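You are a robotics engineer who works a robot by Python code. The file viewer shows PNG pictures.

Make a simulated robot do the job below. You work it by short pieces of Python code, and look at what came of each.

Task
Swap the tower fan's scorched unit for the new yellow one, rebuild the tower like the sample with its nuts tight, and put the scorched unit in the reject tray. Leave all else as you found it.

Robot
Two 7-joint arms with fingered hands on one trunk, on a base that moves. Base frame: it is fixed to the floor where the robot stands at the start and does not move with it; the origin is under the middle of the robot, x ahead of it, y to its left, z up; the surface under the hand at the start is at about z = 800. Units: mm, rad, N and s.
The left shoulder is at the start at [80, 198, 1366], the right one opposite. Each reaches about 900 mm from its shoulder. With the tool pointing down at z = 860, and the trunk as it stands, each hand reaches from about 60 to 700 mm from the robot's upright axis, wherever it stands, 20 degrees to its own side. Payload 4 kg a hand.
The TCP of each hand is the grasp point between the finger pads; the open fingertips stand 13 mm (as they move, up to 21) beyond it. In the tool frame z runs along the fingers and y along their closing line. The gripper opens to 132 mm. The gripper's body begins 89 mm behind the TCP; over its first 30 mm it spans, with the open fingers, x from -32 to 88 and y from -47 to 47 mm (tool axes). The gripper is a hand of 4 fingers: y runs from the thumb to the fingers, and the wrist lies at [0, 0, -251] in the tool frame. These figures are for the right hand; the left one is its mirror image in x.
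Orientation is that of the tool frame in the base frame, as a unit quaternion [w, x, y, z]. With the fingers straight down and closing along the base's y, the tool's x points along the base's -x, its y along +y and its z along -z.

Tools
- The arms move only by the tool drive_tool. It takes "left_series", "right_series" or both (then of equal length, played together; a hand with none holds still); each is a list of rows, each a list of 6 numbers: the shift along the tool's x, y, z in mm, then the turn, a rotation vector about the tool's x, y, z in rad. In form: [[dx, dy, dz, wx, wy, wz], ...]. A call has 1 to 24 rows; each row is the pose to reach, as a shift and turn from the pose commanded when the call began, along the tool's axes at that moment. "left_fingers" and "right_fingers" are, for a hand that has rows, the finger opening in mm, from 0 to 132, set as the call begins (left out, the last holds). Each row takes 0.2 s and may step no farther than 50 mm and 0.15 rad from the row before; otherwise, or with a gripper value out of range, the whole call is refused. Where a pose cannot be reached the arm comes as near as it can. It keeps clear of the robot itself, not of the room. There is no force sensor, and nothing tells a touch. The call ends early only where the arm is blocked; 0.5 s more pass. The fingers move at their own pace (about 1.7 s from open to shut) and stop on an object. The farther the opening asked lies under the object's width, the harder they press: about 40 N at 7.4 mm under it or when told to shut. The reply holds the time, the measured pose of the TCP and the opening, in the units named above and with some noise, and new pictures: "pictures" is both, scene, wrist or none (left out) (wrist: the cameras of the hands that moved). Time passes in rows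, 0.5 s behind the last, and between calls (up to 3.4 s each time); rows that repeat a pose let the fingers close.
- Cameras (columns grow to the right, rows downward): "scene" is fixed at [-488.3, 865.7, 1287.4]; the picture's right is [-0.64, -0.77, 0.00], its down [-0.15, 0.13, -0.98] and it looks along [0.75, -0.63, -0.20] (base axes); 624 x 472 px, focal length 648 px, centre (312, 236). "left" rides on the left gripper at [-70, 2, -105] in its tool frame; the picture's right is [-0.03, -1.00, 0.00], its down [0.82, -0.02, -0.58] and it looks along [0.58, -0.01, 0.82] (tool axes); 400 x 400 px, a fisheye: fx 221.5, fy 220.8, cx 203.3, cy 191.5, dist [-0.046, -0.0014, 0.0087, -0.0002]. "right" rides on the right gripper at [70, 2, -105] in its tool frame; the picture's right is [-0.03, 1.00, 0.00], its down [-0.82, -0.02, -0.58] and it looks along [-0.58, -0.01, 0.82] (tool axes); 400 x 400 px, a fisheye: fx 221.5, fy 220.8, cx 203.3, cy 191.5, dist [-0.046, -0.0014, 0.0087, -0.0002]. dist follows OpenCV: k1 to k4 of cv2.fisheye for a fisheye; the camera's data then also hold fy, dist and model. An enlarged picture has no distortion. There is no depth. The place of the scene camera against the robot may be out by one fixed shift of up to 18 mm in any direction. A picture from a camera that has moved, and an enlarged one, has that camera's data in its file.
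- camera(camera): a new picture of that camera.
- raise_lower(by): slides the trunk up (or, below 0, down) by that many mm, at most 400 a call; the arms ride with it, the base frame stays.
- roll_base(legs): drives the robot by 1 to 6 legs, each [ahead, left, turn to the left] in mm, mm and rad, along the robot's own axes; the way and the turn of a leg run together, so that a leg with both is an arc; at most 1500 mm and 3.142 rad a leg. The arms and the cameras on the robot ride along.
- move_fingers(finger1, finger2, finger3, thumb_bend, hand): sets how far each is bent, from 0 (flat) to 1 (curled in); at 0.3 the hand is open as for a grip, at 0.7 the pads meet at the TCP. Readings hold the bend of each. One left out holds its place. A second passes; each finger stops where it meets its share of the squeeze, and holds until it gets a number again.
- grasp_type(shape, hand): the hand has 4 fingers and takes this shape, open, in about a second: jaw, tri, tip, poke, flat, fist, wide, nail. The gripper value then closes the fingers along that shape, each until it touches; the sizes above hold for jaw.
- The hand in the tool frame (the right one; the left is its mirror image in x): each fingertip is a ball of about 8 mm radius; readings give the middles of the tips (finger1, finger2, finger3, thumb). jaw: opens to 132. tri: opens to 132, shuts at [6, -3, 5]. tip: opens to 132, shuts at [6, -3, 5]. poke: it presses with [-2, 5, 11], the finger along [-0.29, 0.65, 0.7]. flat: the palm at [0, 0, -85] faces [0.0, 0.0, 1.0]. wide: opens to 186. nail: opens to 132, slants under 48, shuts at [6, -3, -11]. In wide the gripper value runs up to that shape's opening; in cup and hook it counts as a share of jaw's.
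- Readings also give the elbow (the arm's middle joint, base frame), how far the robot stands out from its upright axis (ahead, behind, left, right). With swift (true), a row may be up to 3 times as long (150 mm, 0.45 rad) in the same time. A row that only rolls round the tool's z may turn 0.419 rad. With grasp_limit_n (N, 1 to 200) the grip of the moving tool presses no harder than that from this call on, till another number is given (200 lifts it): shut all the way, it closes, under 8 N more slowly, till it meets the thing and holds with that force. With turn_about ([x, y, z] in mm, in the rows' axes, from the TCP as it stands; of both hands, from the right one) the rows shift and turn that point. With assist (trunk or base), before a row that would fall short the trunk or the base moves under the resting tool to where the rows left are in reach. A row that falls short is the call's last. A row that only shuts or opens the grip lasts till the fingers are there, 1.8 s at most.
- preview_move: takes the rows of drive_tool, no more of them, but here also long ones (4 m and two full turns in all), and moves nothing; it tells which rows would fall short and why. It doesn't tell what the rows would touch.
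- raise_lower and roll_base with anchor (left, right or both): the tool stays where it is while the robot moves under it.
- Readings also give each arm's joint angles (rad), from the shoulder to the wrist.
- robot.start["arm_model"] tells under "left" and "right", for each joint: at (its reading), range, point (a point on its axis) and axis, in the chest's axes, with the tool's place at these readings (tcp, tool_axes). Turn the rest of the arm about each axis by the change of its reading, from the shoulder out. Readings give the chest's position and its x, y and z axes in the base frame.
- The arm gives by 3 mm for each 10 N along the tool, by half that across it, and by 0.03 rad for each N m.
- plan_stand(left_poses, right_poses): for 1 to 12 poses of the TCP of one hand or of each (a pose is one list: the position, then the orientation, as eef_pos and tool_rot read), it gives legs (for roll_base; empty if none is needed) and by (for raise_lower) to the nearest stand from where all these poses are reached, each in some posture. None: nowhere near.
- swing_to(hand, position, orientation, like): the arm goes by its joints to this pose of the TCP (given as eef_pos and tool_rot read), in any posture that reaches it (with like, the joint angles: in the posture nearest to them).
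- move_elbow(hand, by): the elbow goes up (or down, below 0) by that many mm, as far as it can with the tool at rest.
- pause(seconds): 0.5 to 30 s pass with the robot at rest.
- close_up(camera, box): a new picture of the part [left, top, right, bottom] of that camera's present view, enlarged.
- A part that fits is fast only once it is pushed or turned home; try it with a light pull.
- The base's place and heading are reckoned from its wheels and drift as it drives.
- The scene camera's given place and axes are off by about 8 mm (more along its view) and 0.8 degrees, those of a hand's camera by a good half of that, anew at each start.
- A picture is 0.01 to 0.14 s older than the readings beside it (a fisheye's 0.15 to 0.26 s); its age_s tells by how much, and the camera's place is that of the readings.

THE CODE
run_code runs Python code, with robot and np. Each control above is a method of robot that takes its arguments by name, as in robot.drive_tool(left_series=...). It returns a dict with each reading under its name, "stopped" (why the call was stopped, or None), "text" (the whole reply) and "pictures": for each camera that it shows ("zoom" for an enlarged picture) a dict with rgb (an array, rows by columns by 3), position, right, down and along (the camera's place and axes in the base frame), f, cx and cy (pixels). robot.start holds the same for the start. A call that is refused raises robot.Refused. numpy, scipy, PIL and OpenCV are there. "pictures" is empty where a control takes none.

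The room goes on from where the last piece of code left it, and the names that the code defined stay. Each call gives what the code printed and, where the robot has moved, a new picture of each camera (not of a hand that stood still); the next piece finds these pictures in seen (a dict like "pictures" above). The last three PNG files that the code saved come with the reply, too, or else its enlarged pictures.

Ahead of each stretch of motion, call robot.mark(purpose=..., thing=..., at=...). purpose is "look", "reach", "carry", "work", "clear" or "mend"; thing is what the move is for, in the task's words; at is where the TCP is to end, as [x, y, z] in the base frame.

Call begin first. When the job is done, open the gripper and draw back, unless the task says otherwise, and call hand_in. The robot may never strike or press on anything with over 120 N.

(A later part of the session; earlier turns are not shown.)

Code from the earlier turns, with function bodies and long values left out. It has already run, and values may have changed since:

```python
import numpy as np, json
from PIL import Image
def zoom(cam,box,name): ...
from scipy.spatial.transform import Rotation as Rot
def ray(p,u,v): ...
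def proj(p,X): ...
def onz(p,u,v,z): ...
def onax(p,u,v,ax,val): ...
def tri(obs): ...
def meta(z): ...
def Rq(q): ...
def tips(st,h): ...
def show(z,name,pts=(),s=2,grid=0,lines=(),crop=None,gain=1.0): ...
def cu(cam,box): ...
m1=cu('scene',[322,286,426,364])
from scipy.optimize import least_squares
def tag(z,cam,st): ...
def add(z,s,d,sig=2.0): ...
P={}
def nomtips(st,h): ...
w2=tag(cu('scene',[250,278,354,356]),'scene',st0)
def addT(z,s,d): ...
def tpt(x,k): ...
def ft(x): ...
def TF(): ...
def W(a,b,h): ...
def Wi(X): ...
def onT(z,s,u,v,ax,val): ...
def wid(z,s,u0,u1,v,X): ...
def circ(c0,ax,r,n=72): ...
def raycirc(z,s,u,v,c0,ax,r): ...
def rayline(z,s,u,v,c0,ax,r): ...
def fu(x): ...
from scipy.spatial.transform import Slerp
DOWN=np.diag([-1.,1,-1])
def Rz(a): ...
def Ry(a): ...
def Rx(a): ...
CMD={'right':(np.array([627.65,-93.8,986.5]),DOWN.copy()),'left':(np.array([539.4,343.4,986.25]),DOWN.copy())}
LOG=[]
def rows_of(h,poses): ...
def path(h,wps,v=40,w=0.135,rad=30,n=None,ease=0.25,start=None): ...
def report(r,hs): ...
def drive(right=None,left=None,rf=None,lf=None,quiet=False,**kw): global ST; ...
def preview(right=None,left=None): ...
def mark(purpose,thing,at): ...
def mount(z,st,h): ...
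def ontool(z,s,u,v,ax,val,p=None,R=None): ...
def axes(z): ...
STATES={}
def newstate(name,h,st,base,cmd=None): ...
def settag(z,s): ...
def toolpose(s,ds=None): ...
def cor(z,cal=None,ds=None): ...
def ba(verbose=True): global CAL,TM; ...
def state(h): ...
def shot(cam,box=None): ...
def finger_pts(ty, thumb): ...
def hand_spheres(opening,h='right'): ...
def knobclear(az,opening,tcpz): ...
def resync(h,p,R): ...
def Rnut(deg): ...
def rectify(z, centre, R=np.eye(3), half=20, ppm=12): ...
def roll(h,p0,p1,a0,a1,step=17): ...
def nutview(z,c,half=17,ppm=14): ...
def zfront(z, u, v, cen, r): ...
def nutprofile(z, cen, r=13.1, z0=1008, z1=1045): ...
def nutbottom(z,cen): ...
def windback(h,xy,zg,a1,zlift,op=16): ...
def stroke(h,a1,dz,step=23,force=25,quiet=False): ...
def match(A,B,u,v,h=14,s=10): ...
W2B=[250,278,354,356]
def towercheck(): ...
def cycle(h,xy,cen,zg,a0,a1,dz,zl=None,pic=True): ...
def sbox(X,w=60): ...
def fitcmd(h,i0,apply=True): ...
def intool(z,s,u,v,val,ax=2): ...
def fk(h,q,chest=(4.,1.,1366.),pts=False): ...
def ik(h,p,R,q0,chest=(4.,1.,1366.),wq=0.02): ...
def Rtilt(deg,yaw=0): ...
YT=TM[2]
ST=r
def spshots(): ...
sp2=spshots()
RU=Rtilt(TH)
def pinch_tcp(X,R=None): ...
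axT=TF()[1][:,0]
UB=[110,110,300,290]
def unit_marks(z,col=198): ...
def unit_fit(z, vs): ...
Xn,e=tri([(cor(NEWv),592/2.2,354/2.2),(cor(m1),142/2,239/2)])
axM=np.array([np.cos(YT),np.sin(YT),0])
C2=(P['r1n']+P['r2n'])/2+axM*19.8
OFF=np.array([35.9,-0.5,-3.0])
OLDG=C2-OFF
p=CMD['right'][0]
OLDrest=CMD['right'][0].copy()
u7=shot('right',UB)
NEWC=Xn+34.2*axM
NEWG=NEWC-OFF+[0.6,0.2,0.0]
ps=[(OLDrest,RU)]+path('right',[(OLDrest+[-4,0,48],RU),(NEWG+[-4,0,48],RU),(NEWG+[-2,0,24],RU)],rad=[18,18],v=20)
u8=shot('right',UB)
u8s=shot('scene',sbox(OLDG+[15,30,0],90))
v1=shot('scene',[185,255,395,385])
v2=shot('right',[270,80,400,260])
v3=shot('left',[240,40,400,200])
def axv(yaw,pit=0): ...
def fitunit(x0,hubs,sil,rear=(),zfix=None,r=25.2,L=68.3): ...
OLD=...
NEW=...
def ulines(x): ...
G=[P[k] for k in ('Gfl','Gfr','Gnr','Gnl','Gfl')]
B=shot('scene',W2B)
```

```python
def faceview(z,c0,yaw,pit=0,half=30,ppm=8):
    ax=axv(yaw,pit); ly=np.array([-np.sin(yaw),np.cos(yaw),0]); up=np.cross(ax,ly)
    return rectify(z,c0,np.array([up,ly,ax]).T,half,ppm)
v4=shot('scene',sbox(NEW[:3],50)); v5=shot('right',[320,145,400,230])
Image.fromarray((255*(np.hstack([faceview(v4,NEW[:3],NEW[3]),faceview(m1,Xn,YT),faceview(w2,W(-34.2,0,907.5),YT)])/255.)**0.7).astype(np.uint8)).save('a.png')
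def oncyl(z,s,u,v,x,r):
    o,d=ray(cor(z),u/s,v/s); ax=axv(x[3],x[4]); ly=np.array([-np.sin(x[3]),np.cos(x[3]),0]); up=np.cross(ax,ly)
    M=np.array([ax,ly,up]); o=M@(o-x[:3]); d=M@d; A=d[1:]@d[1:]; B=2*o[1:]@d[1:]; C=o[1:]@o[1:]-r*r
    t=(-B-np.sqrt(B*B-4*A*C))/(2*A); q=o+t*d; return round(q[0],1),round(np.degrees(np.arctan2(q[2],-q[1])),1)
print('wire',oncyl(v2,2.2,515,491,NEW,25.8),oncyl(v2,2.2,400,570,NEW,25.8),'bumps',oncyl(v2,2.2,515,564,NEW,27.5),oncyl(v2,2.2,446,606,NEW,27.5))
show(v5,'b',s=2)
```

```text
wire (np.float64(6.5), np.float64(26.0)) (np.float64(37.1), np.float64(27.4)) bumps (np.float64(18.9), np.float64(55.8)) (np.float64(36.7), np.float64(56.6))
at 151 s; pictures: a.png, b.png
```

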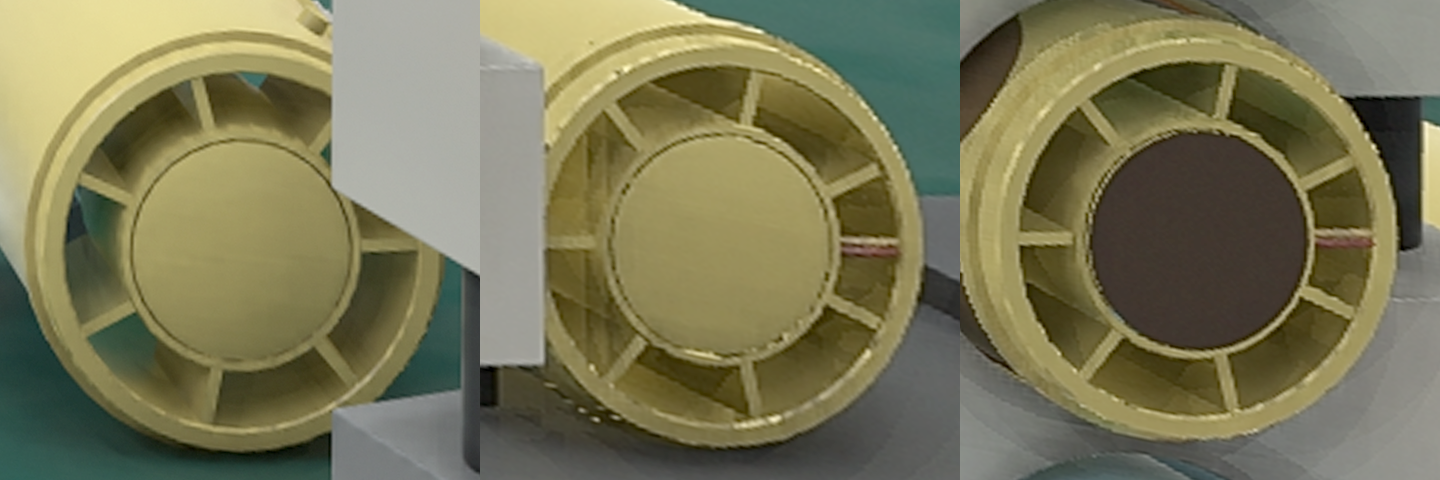

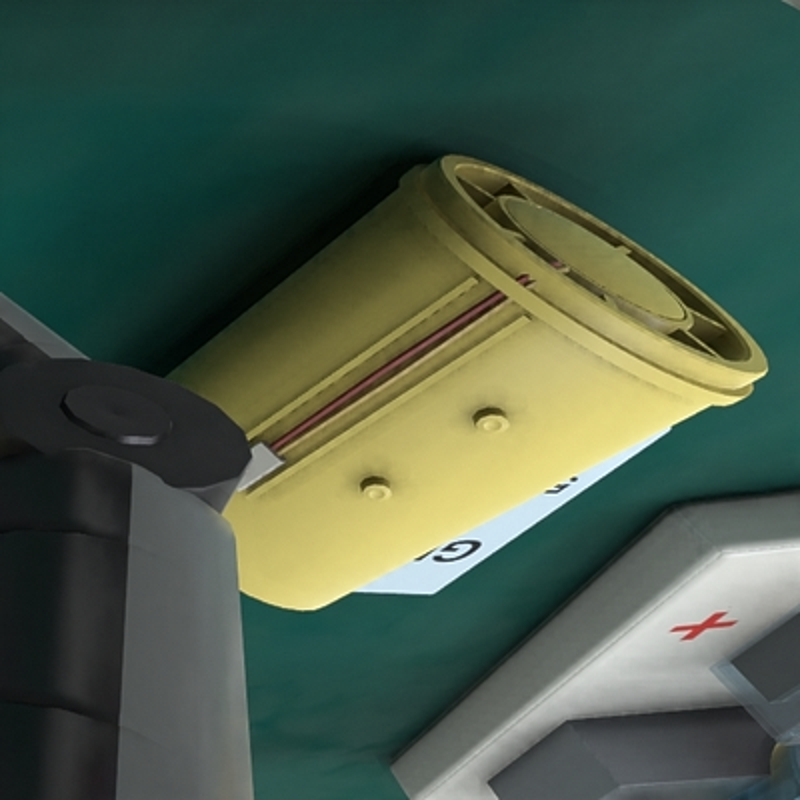

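```python
p=CMD['right'][0]
mark('mend','scorched unit',p+[0,0,40])
r=drive(right=[(p+[0,0,z],RU) for z in (3,6,9,13,22,33,40,40)])
u9=shot('right',[100,60,300,260]); show(cor(u9),'a',s=2,gain=1.2,lines=ulines(OLD))
def Rrear(yaw,tilt,rollb=0):
    # hand behind a unit whose axis has this yaw; camera on the far side; roll about the unit's axis (+ = wire side up)
    return Rz(yaw)@Rx(-np.radians(rollb))@Ry(np.radians(tilt))@Rz(np.pi)@DOWN
def rear_pose(c,yaw,tilt,rollb=0,a=18.5,h=2.5):
    R=Rrear(yaw,tilt,rollb); X=np.array(c)+Rz(yaw)@Rx(-np.radians(rollb))@np.array([a,0,h]); return X-R@np.array([-18,0,5.]),R
NEWC=NEW[:3]+34.2*axv(NEW[3]); NEWC[2]=826.9
gp,gR=rear_pose(NEWC,NEW[3],3.5); tp_,tR=rear_pose(W(0,0,908.2),YT,7); print(gp,gR[:,2],tp_,Rrear(0,0,10)[:,2])
def segd(X,a,b): t=np.clip((X-a)@(b-a)/((b-a)@(b-a)),0,1); return np.linalg.norm(a+t*(b-a)-X)
qR=np.array(ST['right_joint angles'])
for cz in (1300,1260,1230,1200):
    for nm,(pp,RR) in (('table',(gp,gR)),('tower',(tp_,tR)),('above',(tp_+[60,0,40],tR))):
        q0=qR.copy(); q0[6]=-1.2; q,e,er=ik('right',pp,RR,q0,(3,1,cz)); pts=fk('right',q,np.array((3,1,cz)),True)[2]
        print(cz,nm,q.round(2).tolist(),round(e,1),'elbow',pts[3],'rod dist',[round(segd(W(0,s,1027),pts[3],pts[5])) for s in (-46,46)])
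```

```text
right cmd [524.8 -59.4 897.7] err [ 1.3 -1.4  0.8] rot err [0.001, -0.003, 0.002] grip 59.4 j [-0.34, -0.049, 0.578, 1.251, 2.445, 1.922, 1.311]
[610.3 104.1 833.3] [-0.1  0.  -1. ] [488.2 108.  913.5] [ 0.  -0.2 -1. ]
1300 table [-0.5, 1.23, -0.21, 0.33, 2.7, 1.63, -1.2] 4.3 elbow [ 360.5  -44.7 1187.6] rod dist [120, 161]
1300 tower [-0.61, 0.37, 0.86, 0.59, 2.25, 2.48, -1.88] 0.0 elbow [ 268.6  -66.2 1121.5] rod dist [124, 152]
1300 above [-0.55, 0.7, 0.64, 0.46, 2.27, 2.44, -1.92] 0.0 elbow [ 318.1  -51.8 1168.7] rod dist [163, 197]
1260 table [-0.5, 1.18, -0.09, 0.38, 2.61, 1.83, -1.28] 0.0 elbow [ 360.8  -44.5 1150.5] rod dist [106, 156]
1260 tower [-0.61, 0.37, 1.03, 0.46, 2.19, 2.56, -1.94] 0.0 elbow [ 269.9  -65.3 1111. ] rod dist [120, 151]
1260 above [-0.55, 0.72, 0.77, 0.34, 2.21, 2.52, -1.97] 0.0 elbow [ 319.4  -51.  1157.5] rod dist [157, 194]
1230 table [-0.5, 1.07, 0.07, 0.46, 2.52, 2.01, -1.36] 0.0 elbow [ 355.6  -47.4 1112.1] rod dist [89, 148]
1230 tower [-0.61, 0.39, 1.15, 0.34, 2.16, 2.6, -1.97] 0.0 elbow [ 270.7  -64.7 1105.7] rod dist [118, 150]
1230 above [-0.55, 0.76, 0.85, 0.24, 2.18, 2.56, -2.0] 0.0 elbow [ 320.1  -50.5 1151.9] rod dist [154, 192]
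1200 table [-0.5, 1.03, 0.17, 0.48, 2.45, 2.13, -1.43] 0.0 elbow [ 354.5  -48.  1086.4] rod dist [78, 144]
1200 tower [-0.61, 0.43, 1.24, 0.21, 2.13, 2.63, -2.0] 0.0 elbow [ 271.4  -64.3 1101.7] rod dist [117, 149]
1200 above [-0.55, 0.82, 0.91, 0.14, 2.16, 2.59, -2.02] 0.0 elbow [ 320.7  -50.2 1147.9] rod dist [152, 191]
at 153 s; pictures: scene, right, a.png
```

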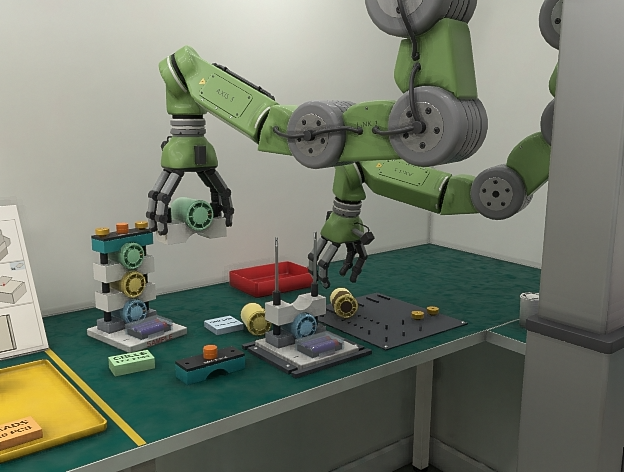

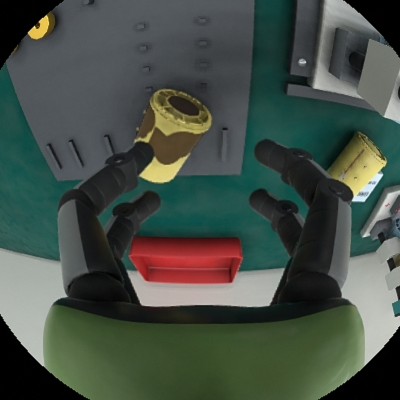

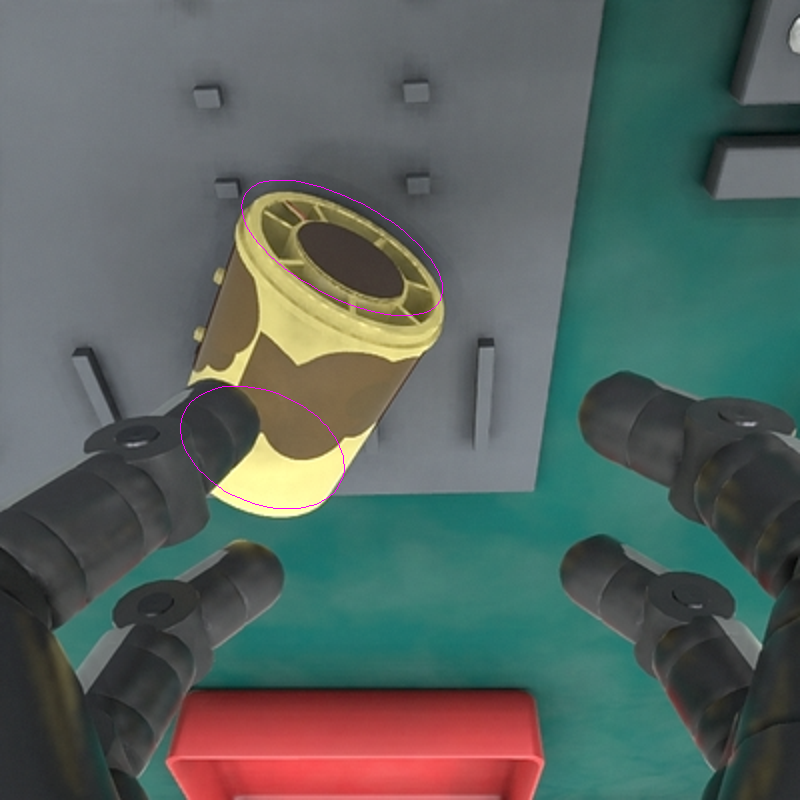

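```python
DZ=145
HOV=gp+[0,0,38]
mid=Slerp([0,1],Rot.from_matrix([RU,gR]))(0.45).as_matrix()
ps=path('right',[([570,-15,985],mid),(HOV+[0,0,DZ],gR)],rad=60,w=0.143,ease=0.15)
print(len(ps),np.degrees(Rot.from_matrix(mid@RU.T).as_rotvec())); t=robot.preview_move(right_series=rows_of('right',ps))['text']; print(t)
if t.startswith('every'):
    mark('mend','new yellow unit',HOV)
    r=drive(right=ps); print(r['chest position'],r['right_elbow'])
```

```text
21 [-5.3  1.1 71.9]
every row is in reach
right fingertips at the last pose, as now bent (base frame): [[612.0, 62.0, 1012.0], [579.0, 76.0, 1014.0], [607.0, 146.0, 1014.0], [641.0, 133.0, 1012.0]]
right cmd [ 610.3  104.1 1016.3] err [0.4 0.8 2.9] rot err [0.001, -0.0, 0.002] grip 59.4 j [-0.499, 0.983, 0.311, 0.283, 2.543, 1.969, -1.34]
[3.8, 2.3, 1411.3] [355.1, -48.3, 1305.6]
at 158 s; pictures: scene, right
```

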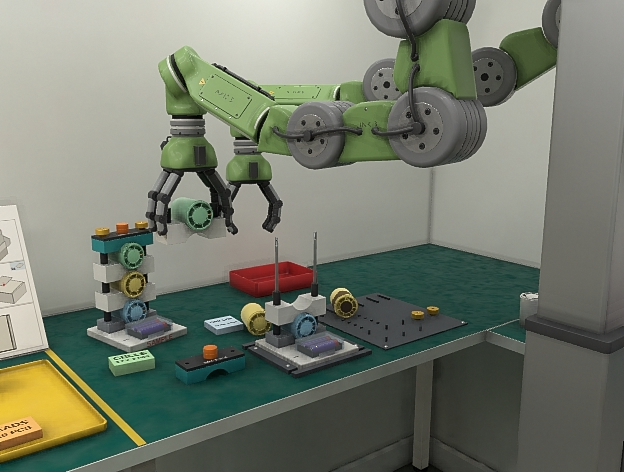

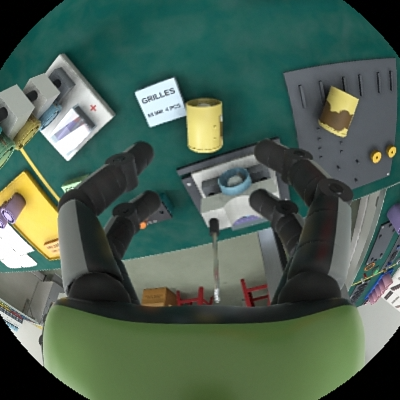

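```python
before={h:np.array(ST[h+'_eef_pos']) for h in CMD}
r=robot.raise_lower(by=-DZ); ST=r
for h in CMD: CMD[h]=(CMD[h][0]-[0,0,DZ],CMD[h][1])
LOG.append((dict(CMD),{k:v for k,v in ST.items() if k!='pictures'})); report(r,['right','left']); print(r['chest position'])
print([match(a,b,*uv,h=30)[0].round(1).tolist() for a,b,uv in zip(sp2,spshots(),[(95,350),(300,355)])])
x1=shot('right',[110,60,300,250]); show(cor(x1),'a',s=2.5,gain=1.1,lines=ulines(NEW)+[G],pts=[P['barFR'],P['barFL'],P['J4']])
x1s=shot('scene',[200,255,304,345]); show(cor(x1s),'b',s=2,gain=1.2,lines=ulines(NEW),pts=tips(ST,'right'))
```

```text
right cmd [610.3 104.1 871.3] err [-1.9 -0.1  1.7] rot err [-0.001, 0.0, 0.002] grip 59.4 j [-0.499, 0.984, 0.267, 0.328, 2.538, 1.977, -1.347]
left cmd [505. 305. 921.] err [-0.2 -1.3  2.2] rot err [0.0, 0.002, -0.002] grip 114.7 j [0.244, -0.192, 1.452, 0.714, 1.059, -2.595, 2.354]
[3.8, 1.1, 1272.0]
[[1.1, -1.1], [0.6, -0.5]]
at 161 s; pictures: scene, right, left, a.png, b.png
```

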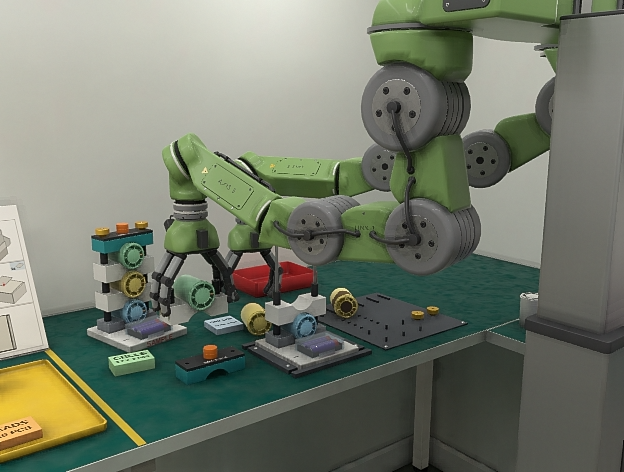

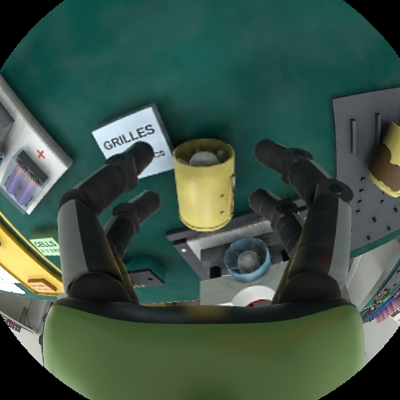

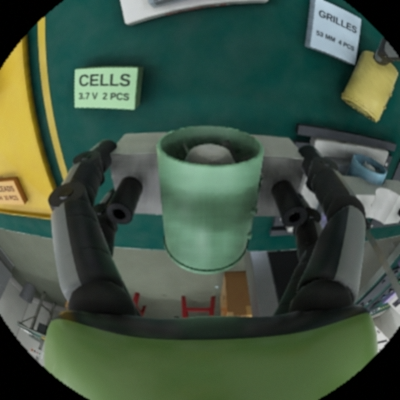

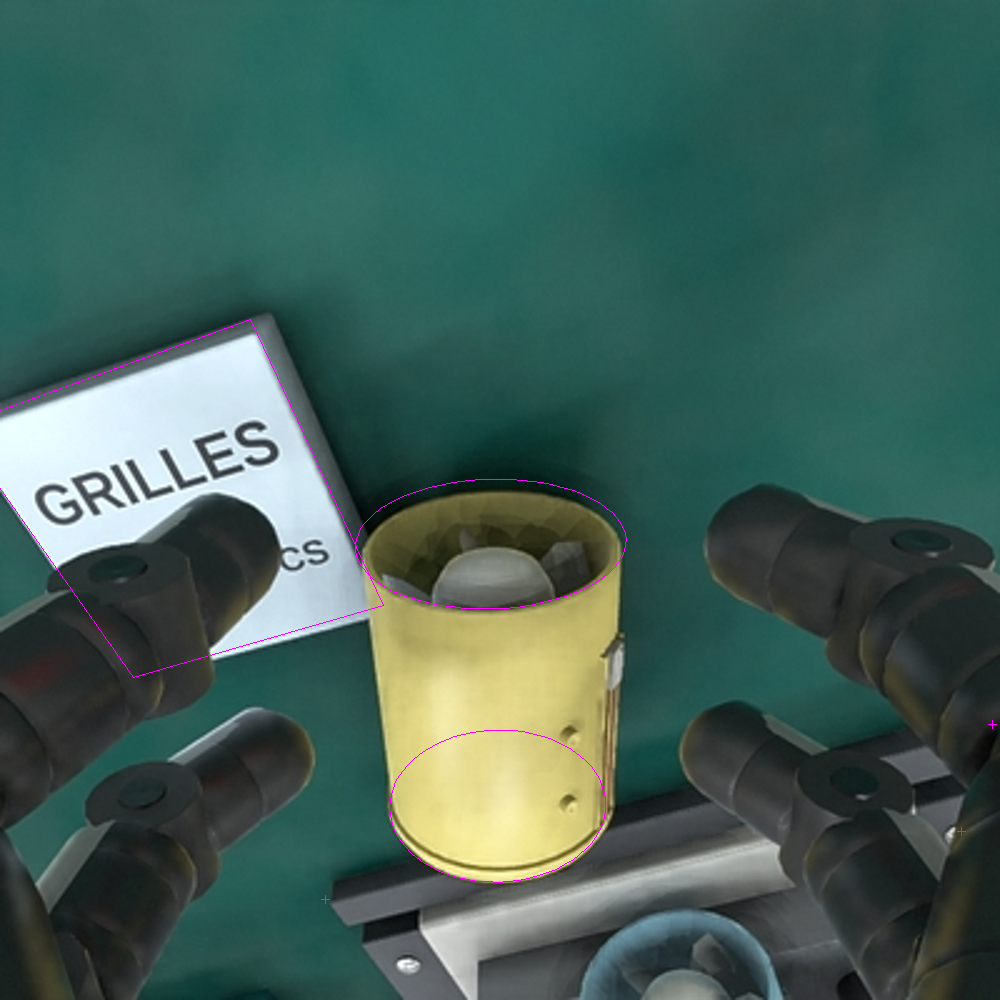

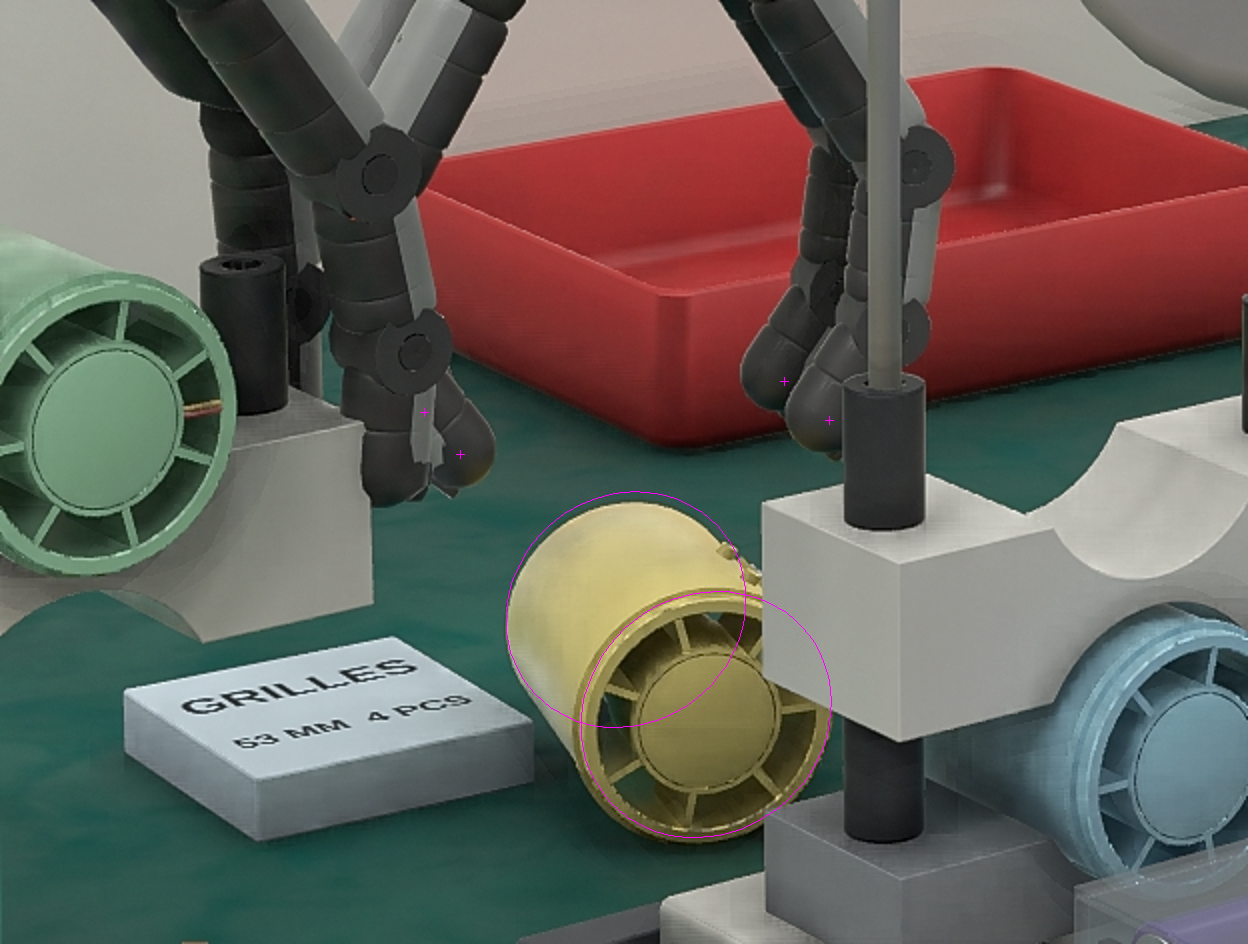

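```python
GP=gp+[0,0,-3.6]
mark('reach','new yellow unit',GP)
ps=path('right',[(GP,gR)],v=11,ease=0.4); ps.append(ps[-1])
r=drive(right=ps); print(r['right_fingertips'])
x2=shot('right',UB); show(cor(x2),'a',s=2.2,gain=1.1,lines=ulines(NEW)+[G])
x2s=shot('scene',[215,285,285,345]); show(cor(x2s),'b',s=2,gain=1.2,pts=tips(ST,'right'))
```

```text
right cmd [610.3 104.1 829.7] err [0.  0.1 2.4] rot err [-0.001, 0.0, 0.002] grip 59.4 j [-0.499, 1.126, 0.005, 0.314, 2.63, 1.787, -1.26]
[[17.5, 37.8, 4.9], [-17.6, 38.1, 5.2], [-17.7, -38.4, 5.1], [19.2, -38.0, 4.9]]
at 162 s; pictures: scene, right, a.png, b.png
```

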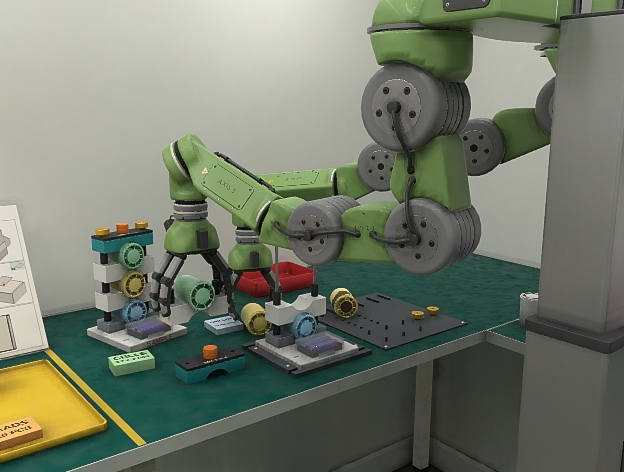

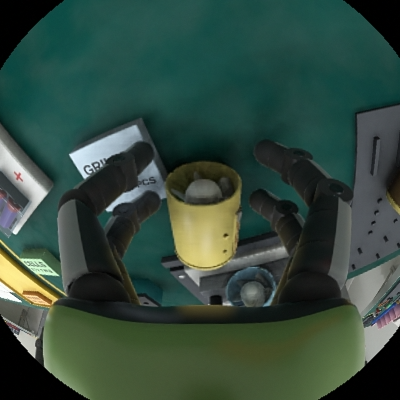

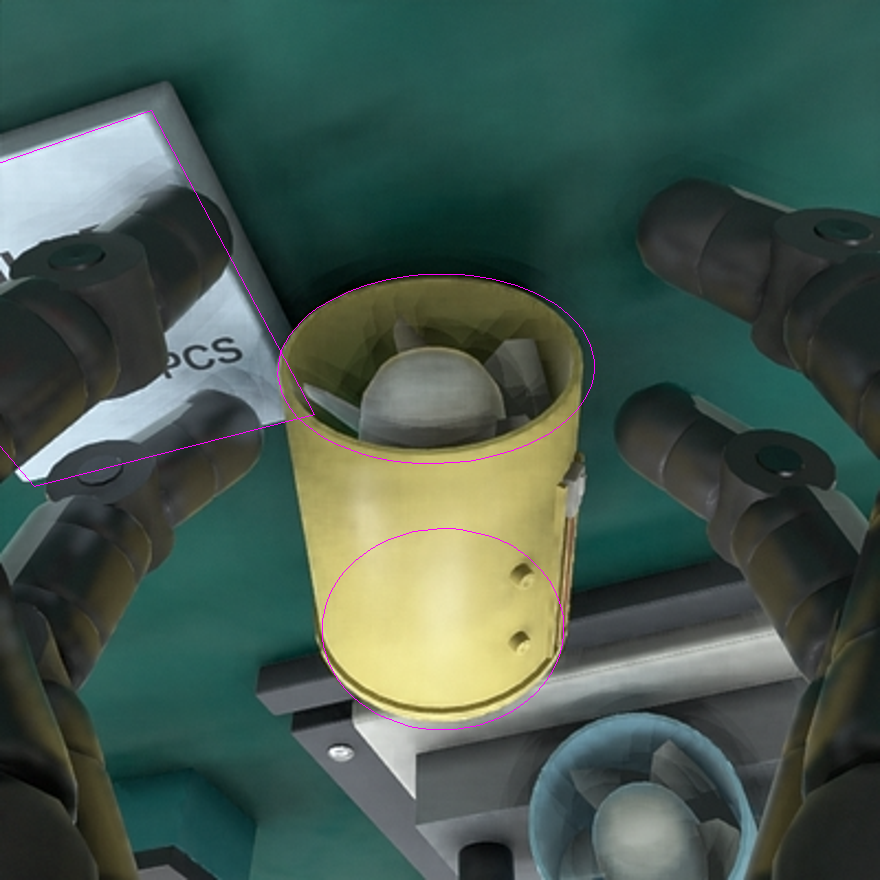

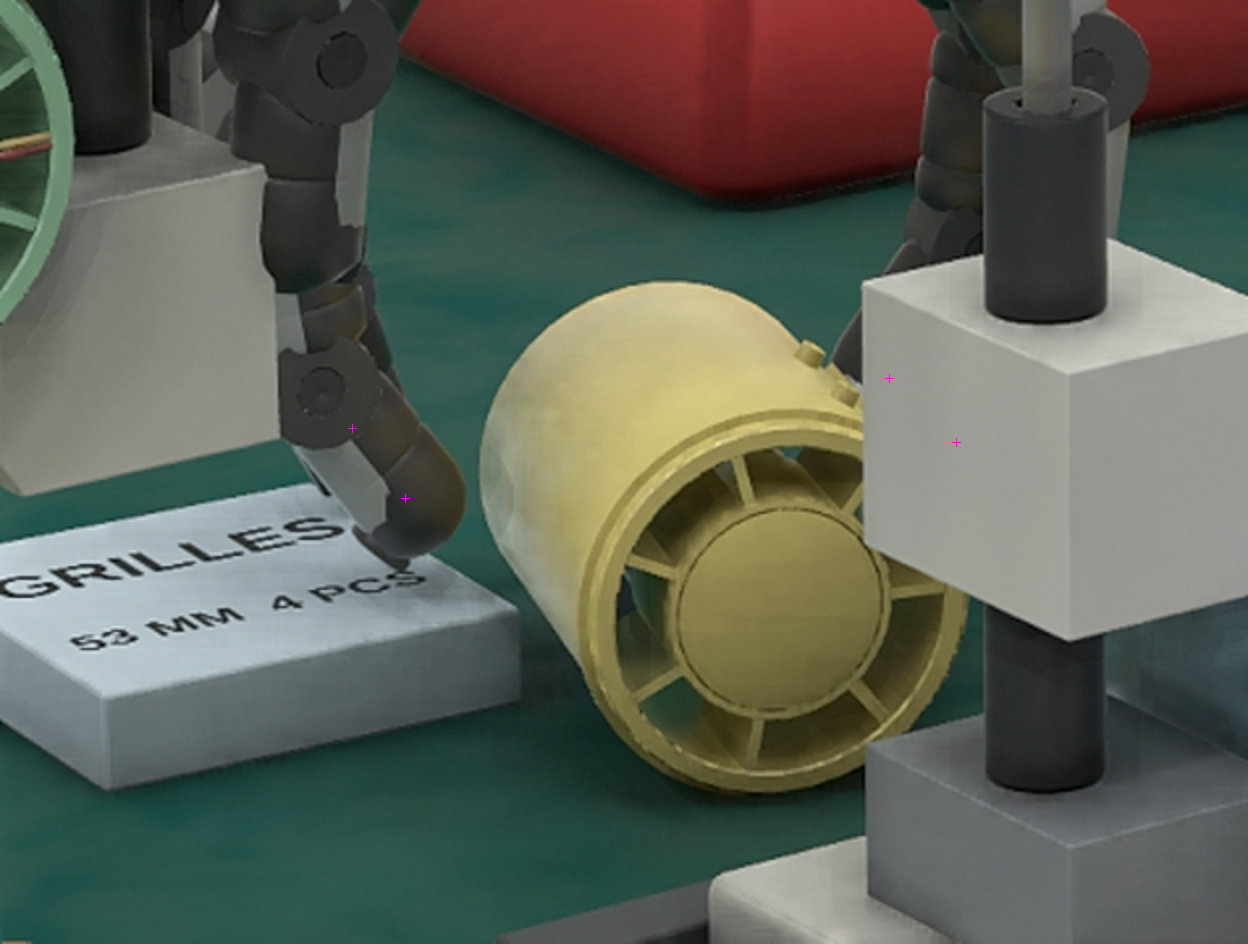

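```python
GP=GP+Rz(NEW[3])@[0,0.7,0]
r=drive(right=[(GP,gR)]*3,rf=37,grasp_limit_n=40); print(r['right_fingertips'],r['clock'])
x3=shot('right',UB)
mark('carry','new yellow unit',GP+[0,0,10])
r=drive(right=[(GP+[0,0,z],gR) for z in (2,6,10,10)]); print(r['right_fingertips'])
x4=shot('right',UB)
Image.fromarray((255*(np.hstack([x3['rgb'],x4['rgb']])/255.)**0.85).astype(np.uint8)).resize((1400,700),Image.BICUBIC).save('a.png')
x4s=shot('scene',[215,285,285,345]); show(cor(x4s),'b',s=2,gain=1.2)
```

```text
right cmd [610.5 104.7 829.7] err [ 0.6 -0.2  2.8] rot err [-0.001, 0.002, 0.002] grip 38.1 j [-0.499, 1.136, -0.021, 0.34, 2.625, 1.803, -1.265]
[[17.9, 25.9, 6.0], [-18.2, 30.6, 6.1], [-18.0, -30.8, 5.6], [18.9, -26.6, 4.7]] 164.0
right cmd [610.5 104.7 839.7] err [0.3 0.3 1.4] rot err [-0.003, 0.001, 0.004] grip 38.3 j [-0.501, 1.084, 0.054, 0.358, 2.599, 1.857, -1.288]
[[17.9, 25.9, 6.0], [-18.2, 30.6, 6.1], [-18.0, -30.8, 5.6], [18.9, -26.6, 4.7]]
at 165 s; pictures: scene, right, a.png, b.png
```

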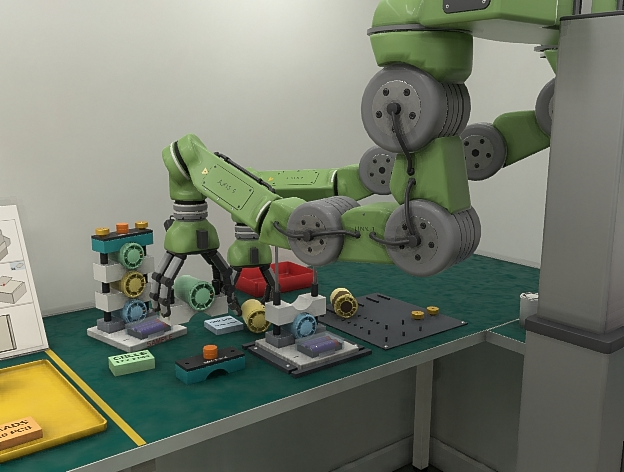

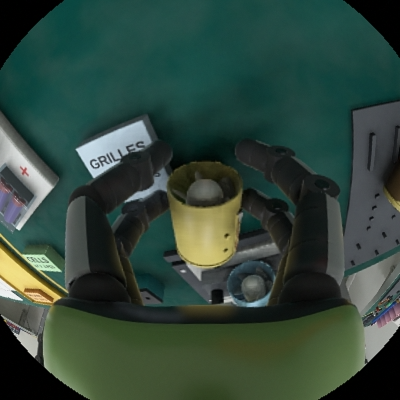

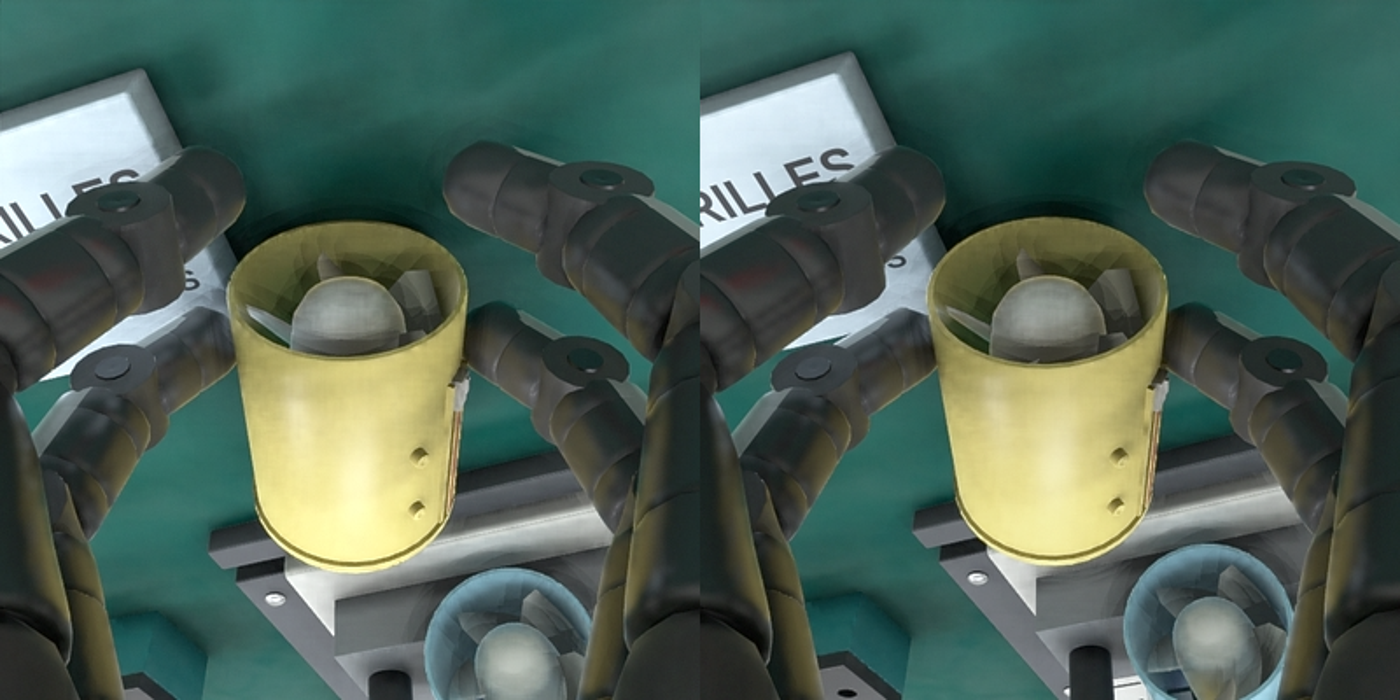

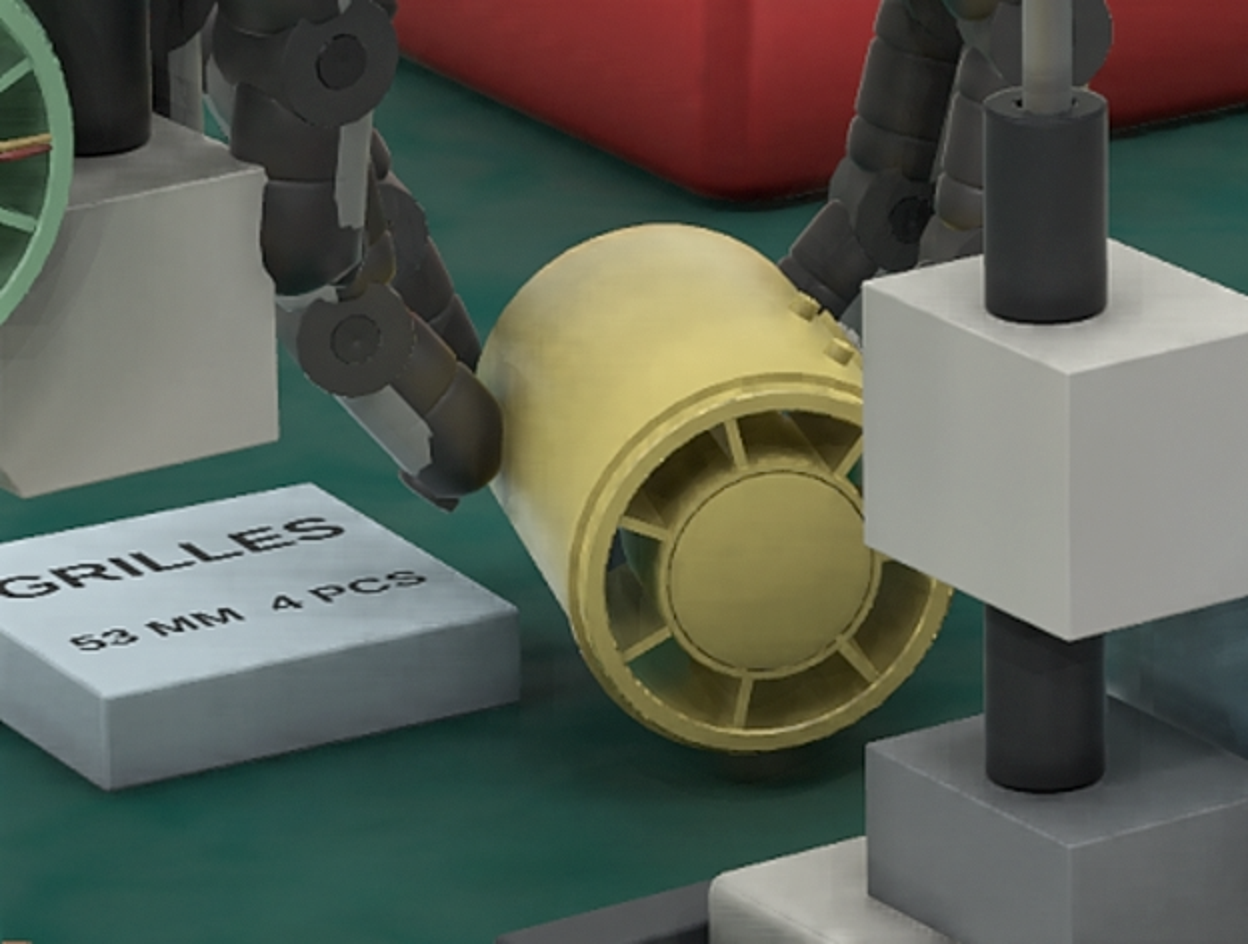

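```python
def seatpose(a=0,dz=0,rollb=-7,lat=0,tilt=6,aa=18.5,h=3.0): 
    p,R=rear_pose(W(a,lat,908.2+dz),YT,tilt,rollb,aa,h); return p,R
BZ=np.array([0,0,-1.5])
w1_=seatpose(95,24,-4,4); w2_=seatpose(55,20); w3_=seatpose(0,13)
ps=path('right',[(w1_[0]+BZ,w1_[1]),(w2_[0]+BZ,w2_[1]),(w3_[0]+BZ,w3_[1])],rad=[30,20],v=19,w=0.09,ease=0.35); ps.append(ps[-1])
print(np.array([Wi(a[0]+a[1]@np.array([-18,0,5.])) for a in ps]).round(0).tolist())
t=robot.preview_move(right_series=rows_of('right',ps))['text']; print(t)
```

```text
[[140.0, 6.0, 843.0], [137.0, 6.0, 854.0], [133.0, 6.0, 867.0], [128.0, 5.0, 883.0], [122.0, 5.0, 902.0], [114.0, 4.0, 921.0], [103.0, 3.0, 931.0], [86.0, 1.0, 931.0], [67.0, -0.0, 929.0], [50.0, -0.0, 927.0], [36.0, -0.0, 925.0], [26.0, -0.0, 924.0], [18.0, -0.0, 923.0], [18.0, -0.0, 923.0]]
every row is in reach
right fingertips at the last pose, as now bent (base frame): [[504.0, 82.0, 917.0], [468.0, 78.0, 920.0], [470.0, 140.0, 927.0], [507.0, 134.0, 924.0]]
at 165 s; pictures: scene
```

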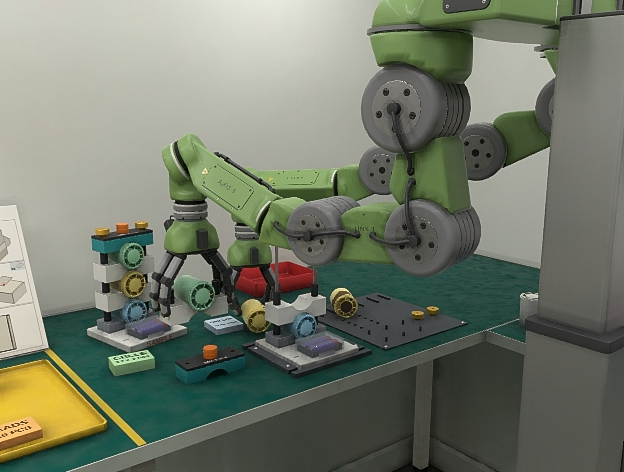

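```python
w3_=seatpose(6,12)
ps=path('right',[(w1_[0]+BZ,w1_[1]),(w2_[0]+BZ,w2_[1]),(w3_[0]+BZ,w3_[1])],rad=[30,20],v=19,w=0.09,ease=0.35); ps.append(ps[-1])
mark('carry','new yellow unit',seatpose()[0])
r=drive(right=ps); print(r['right_fingertips'],r['chest position'])
x5=shot('right',UB); show(cor(x5),'a',s=2.4,gain=1.2,lines=[circ(W(6+k,0,920.2),axT,rr) for k,rr in ((-34.2,25.2),(34,24.3))],pts=[W(21.75,57.7,895.9),W(21.75,-57.7,895.9),W(0,46.1,921.6),W(0,-46.1,921.6),P['J1'],P['J4']])
x5s=shot('scene',[255,262,345,330]); show(cor(x5s),'b',s=2,gain=1.2,lines=[circ(W(6-34.2,0,920.2),axT,25.2)])
```

```text
right cmd [494.1 107.1 924.7] err [ 0.2 -0.4  1.6] rot err [-0.002, -0.002, -0.002] grip 38.2 j [-0.559, 0.257, 1.075, 0.581, 2.328, 2.494, -1.909]
[[17.9, 25.9, 6.0], [-18.3, 29.9, 6.9], [-18.3, -30.1, 6.3], [18.9, -26.6, 4.7]] [3.5, 2.4, 1274.8]
at 168 s; pictures: scene, right, a.png, b.png
```

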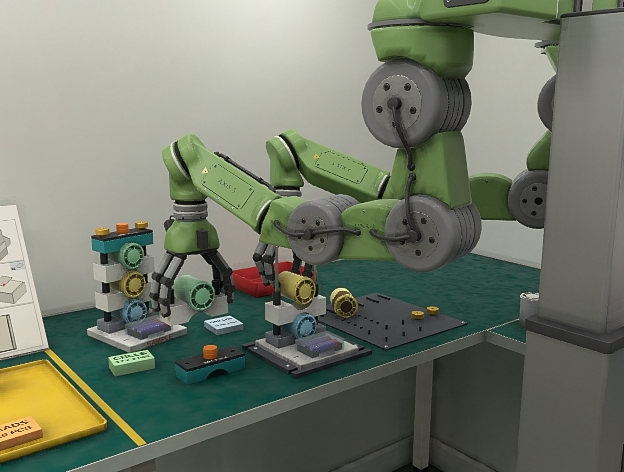

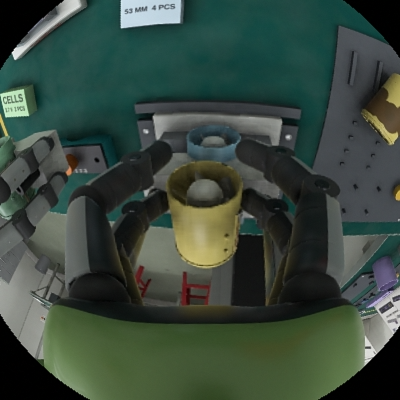

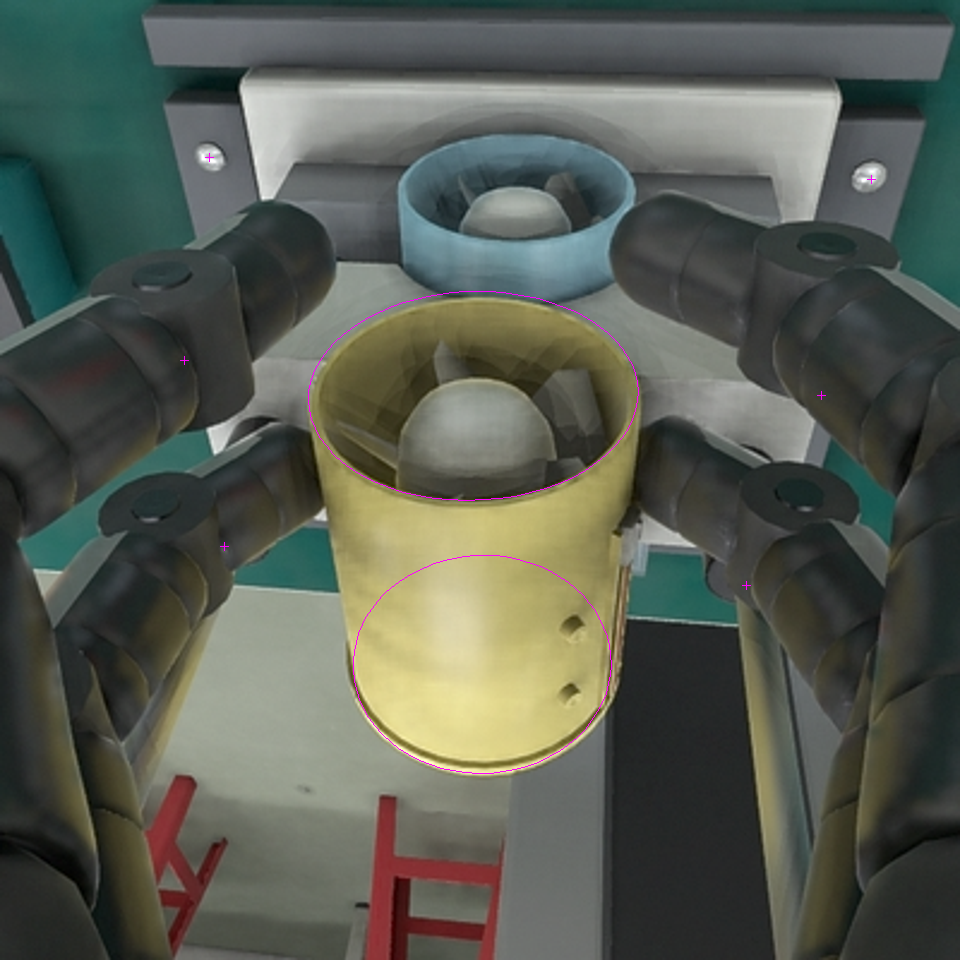

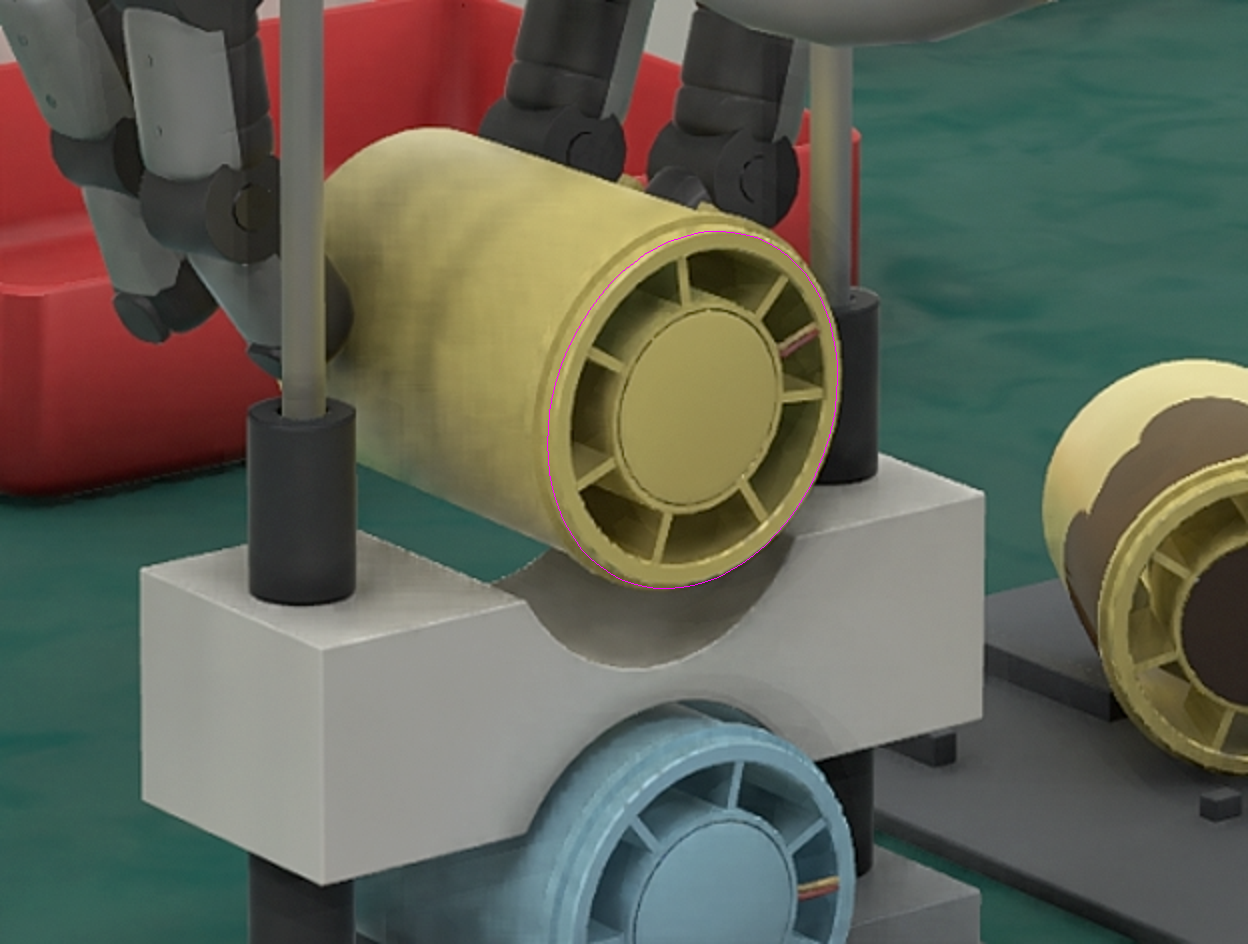

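```python
def sp(*a,**k): p,R=seatpose(*a,**k); return (p+BZ,R)
r=drive(right=[sp(3.2,9),sp(1.0,5.5),sp(0.3,2.2),sp(0.3,0.4),sp(0.3,-0.3)]); print(r['right_fingertips'])
x6s=shot('scene',[255,262,345,330])
t0=r['clock']; r=drive(right=[sp(0.3,-0.3)],rf=57); print(r['right_fingertips'],r['clock']-t0)
x7s=shot('scene',[255,262,345,330]); show(cor(x7s),'b',s=2,gain=1.2,lines=[circ(W(-34.2,0,908.2),axT,25.2)])
print(match(x6s,x7s,365,235,h=50))
x7=shot('right',UB); show(cor(x7),'a',s=2,gain=1.2,lines=[circ(W(k,0,908.2),axT,rr) for k,rr in ((-34.2,25.2),(34,24.3))])
```

```text
right cmd [488.4 107.3 912.4] err [-0.1  0.   2.2] rot err [-0.002, -0.0, -0.002] grip 38.3 j [-0.565, 0.227, 1.058, 0.616, 2.349, 2.468, -1.883]
[[17.9, 25.9, 6.0], [-18.3, 29.9, 6.9], [-18.3, -30.1, 6.3], [18.9, -26.6, 4.7]]
right cmd [488.4 107.3 912.4] err [0.  0.1 2.2] rot err [-0.002, -0.002, -0.002] grip 53.5 j [-0.565, 0.225, 1.058, 0.616, 2.349, 2.466, -1.883]
[[18.9, 36.1, 6.0], [-17.4, 31.3, 4.1], [-19.0, -30.3, 4.5], [19.1, -36.3, 4.9]] 1.299999999999983
(array([ 0.1, -3.8]), np.float32(0.9823322))
at 172 s; pictures: scene, right, b.png, a.png
```

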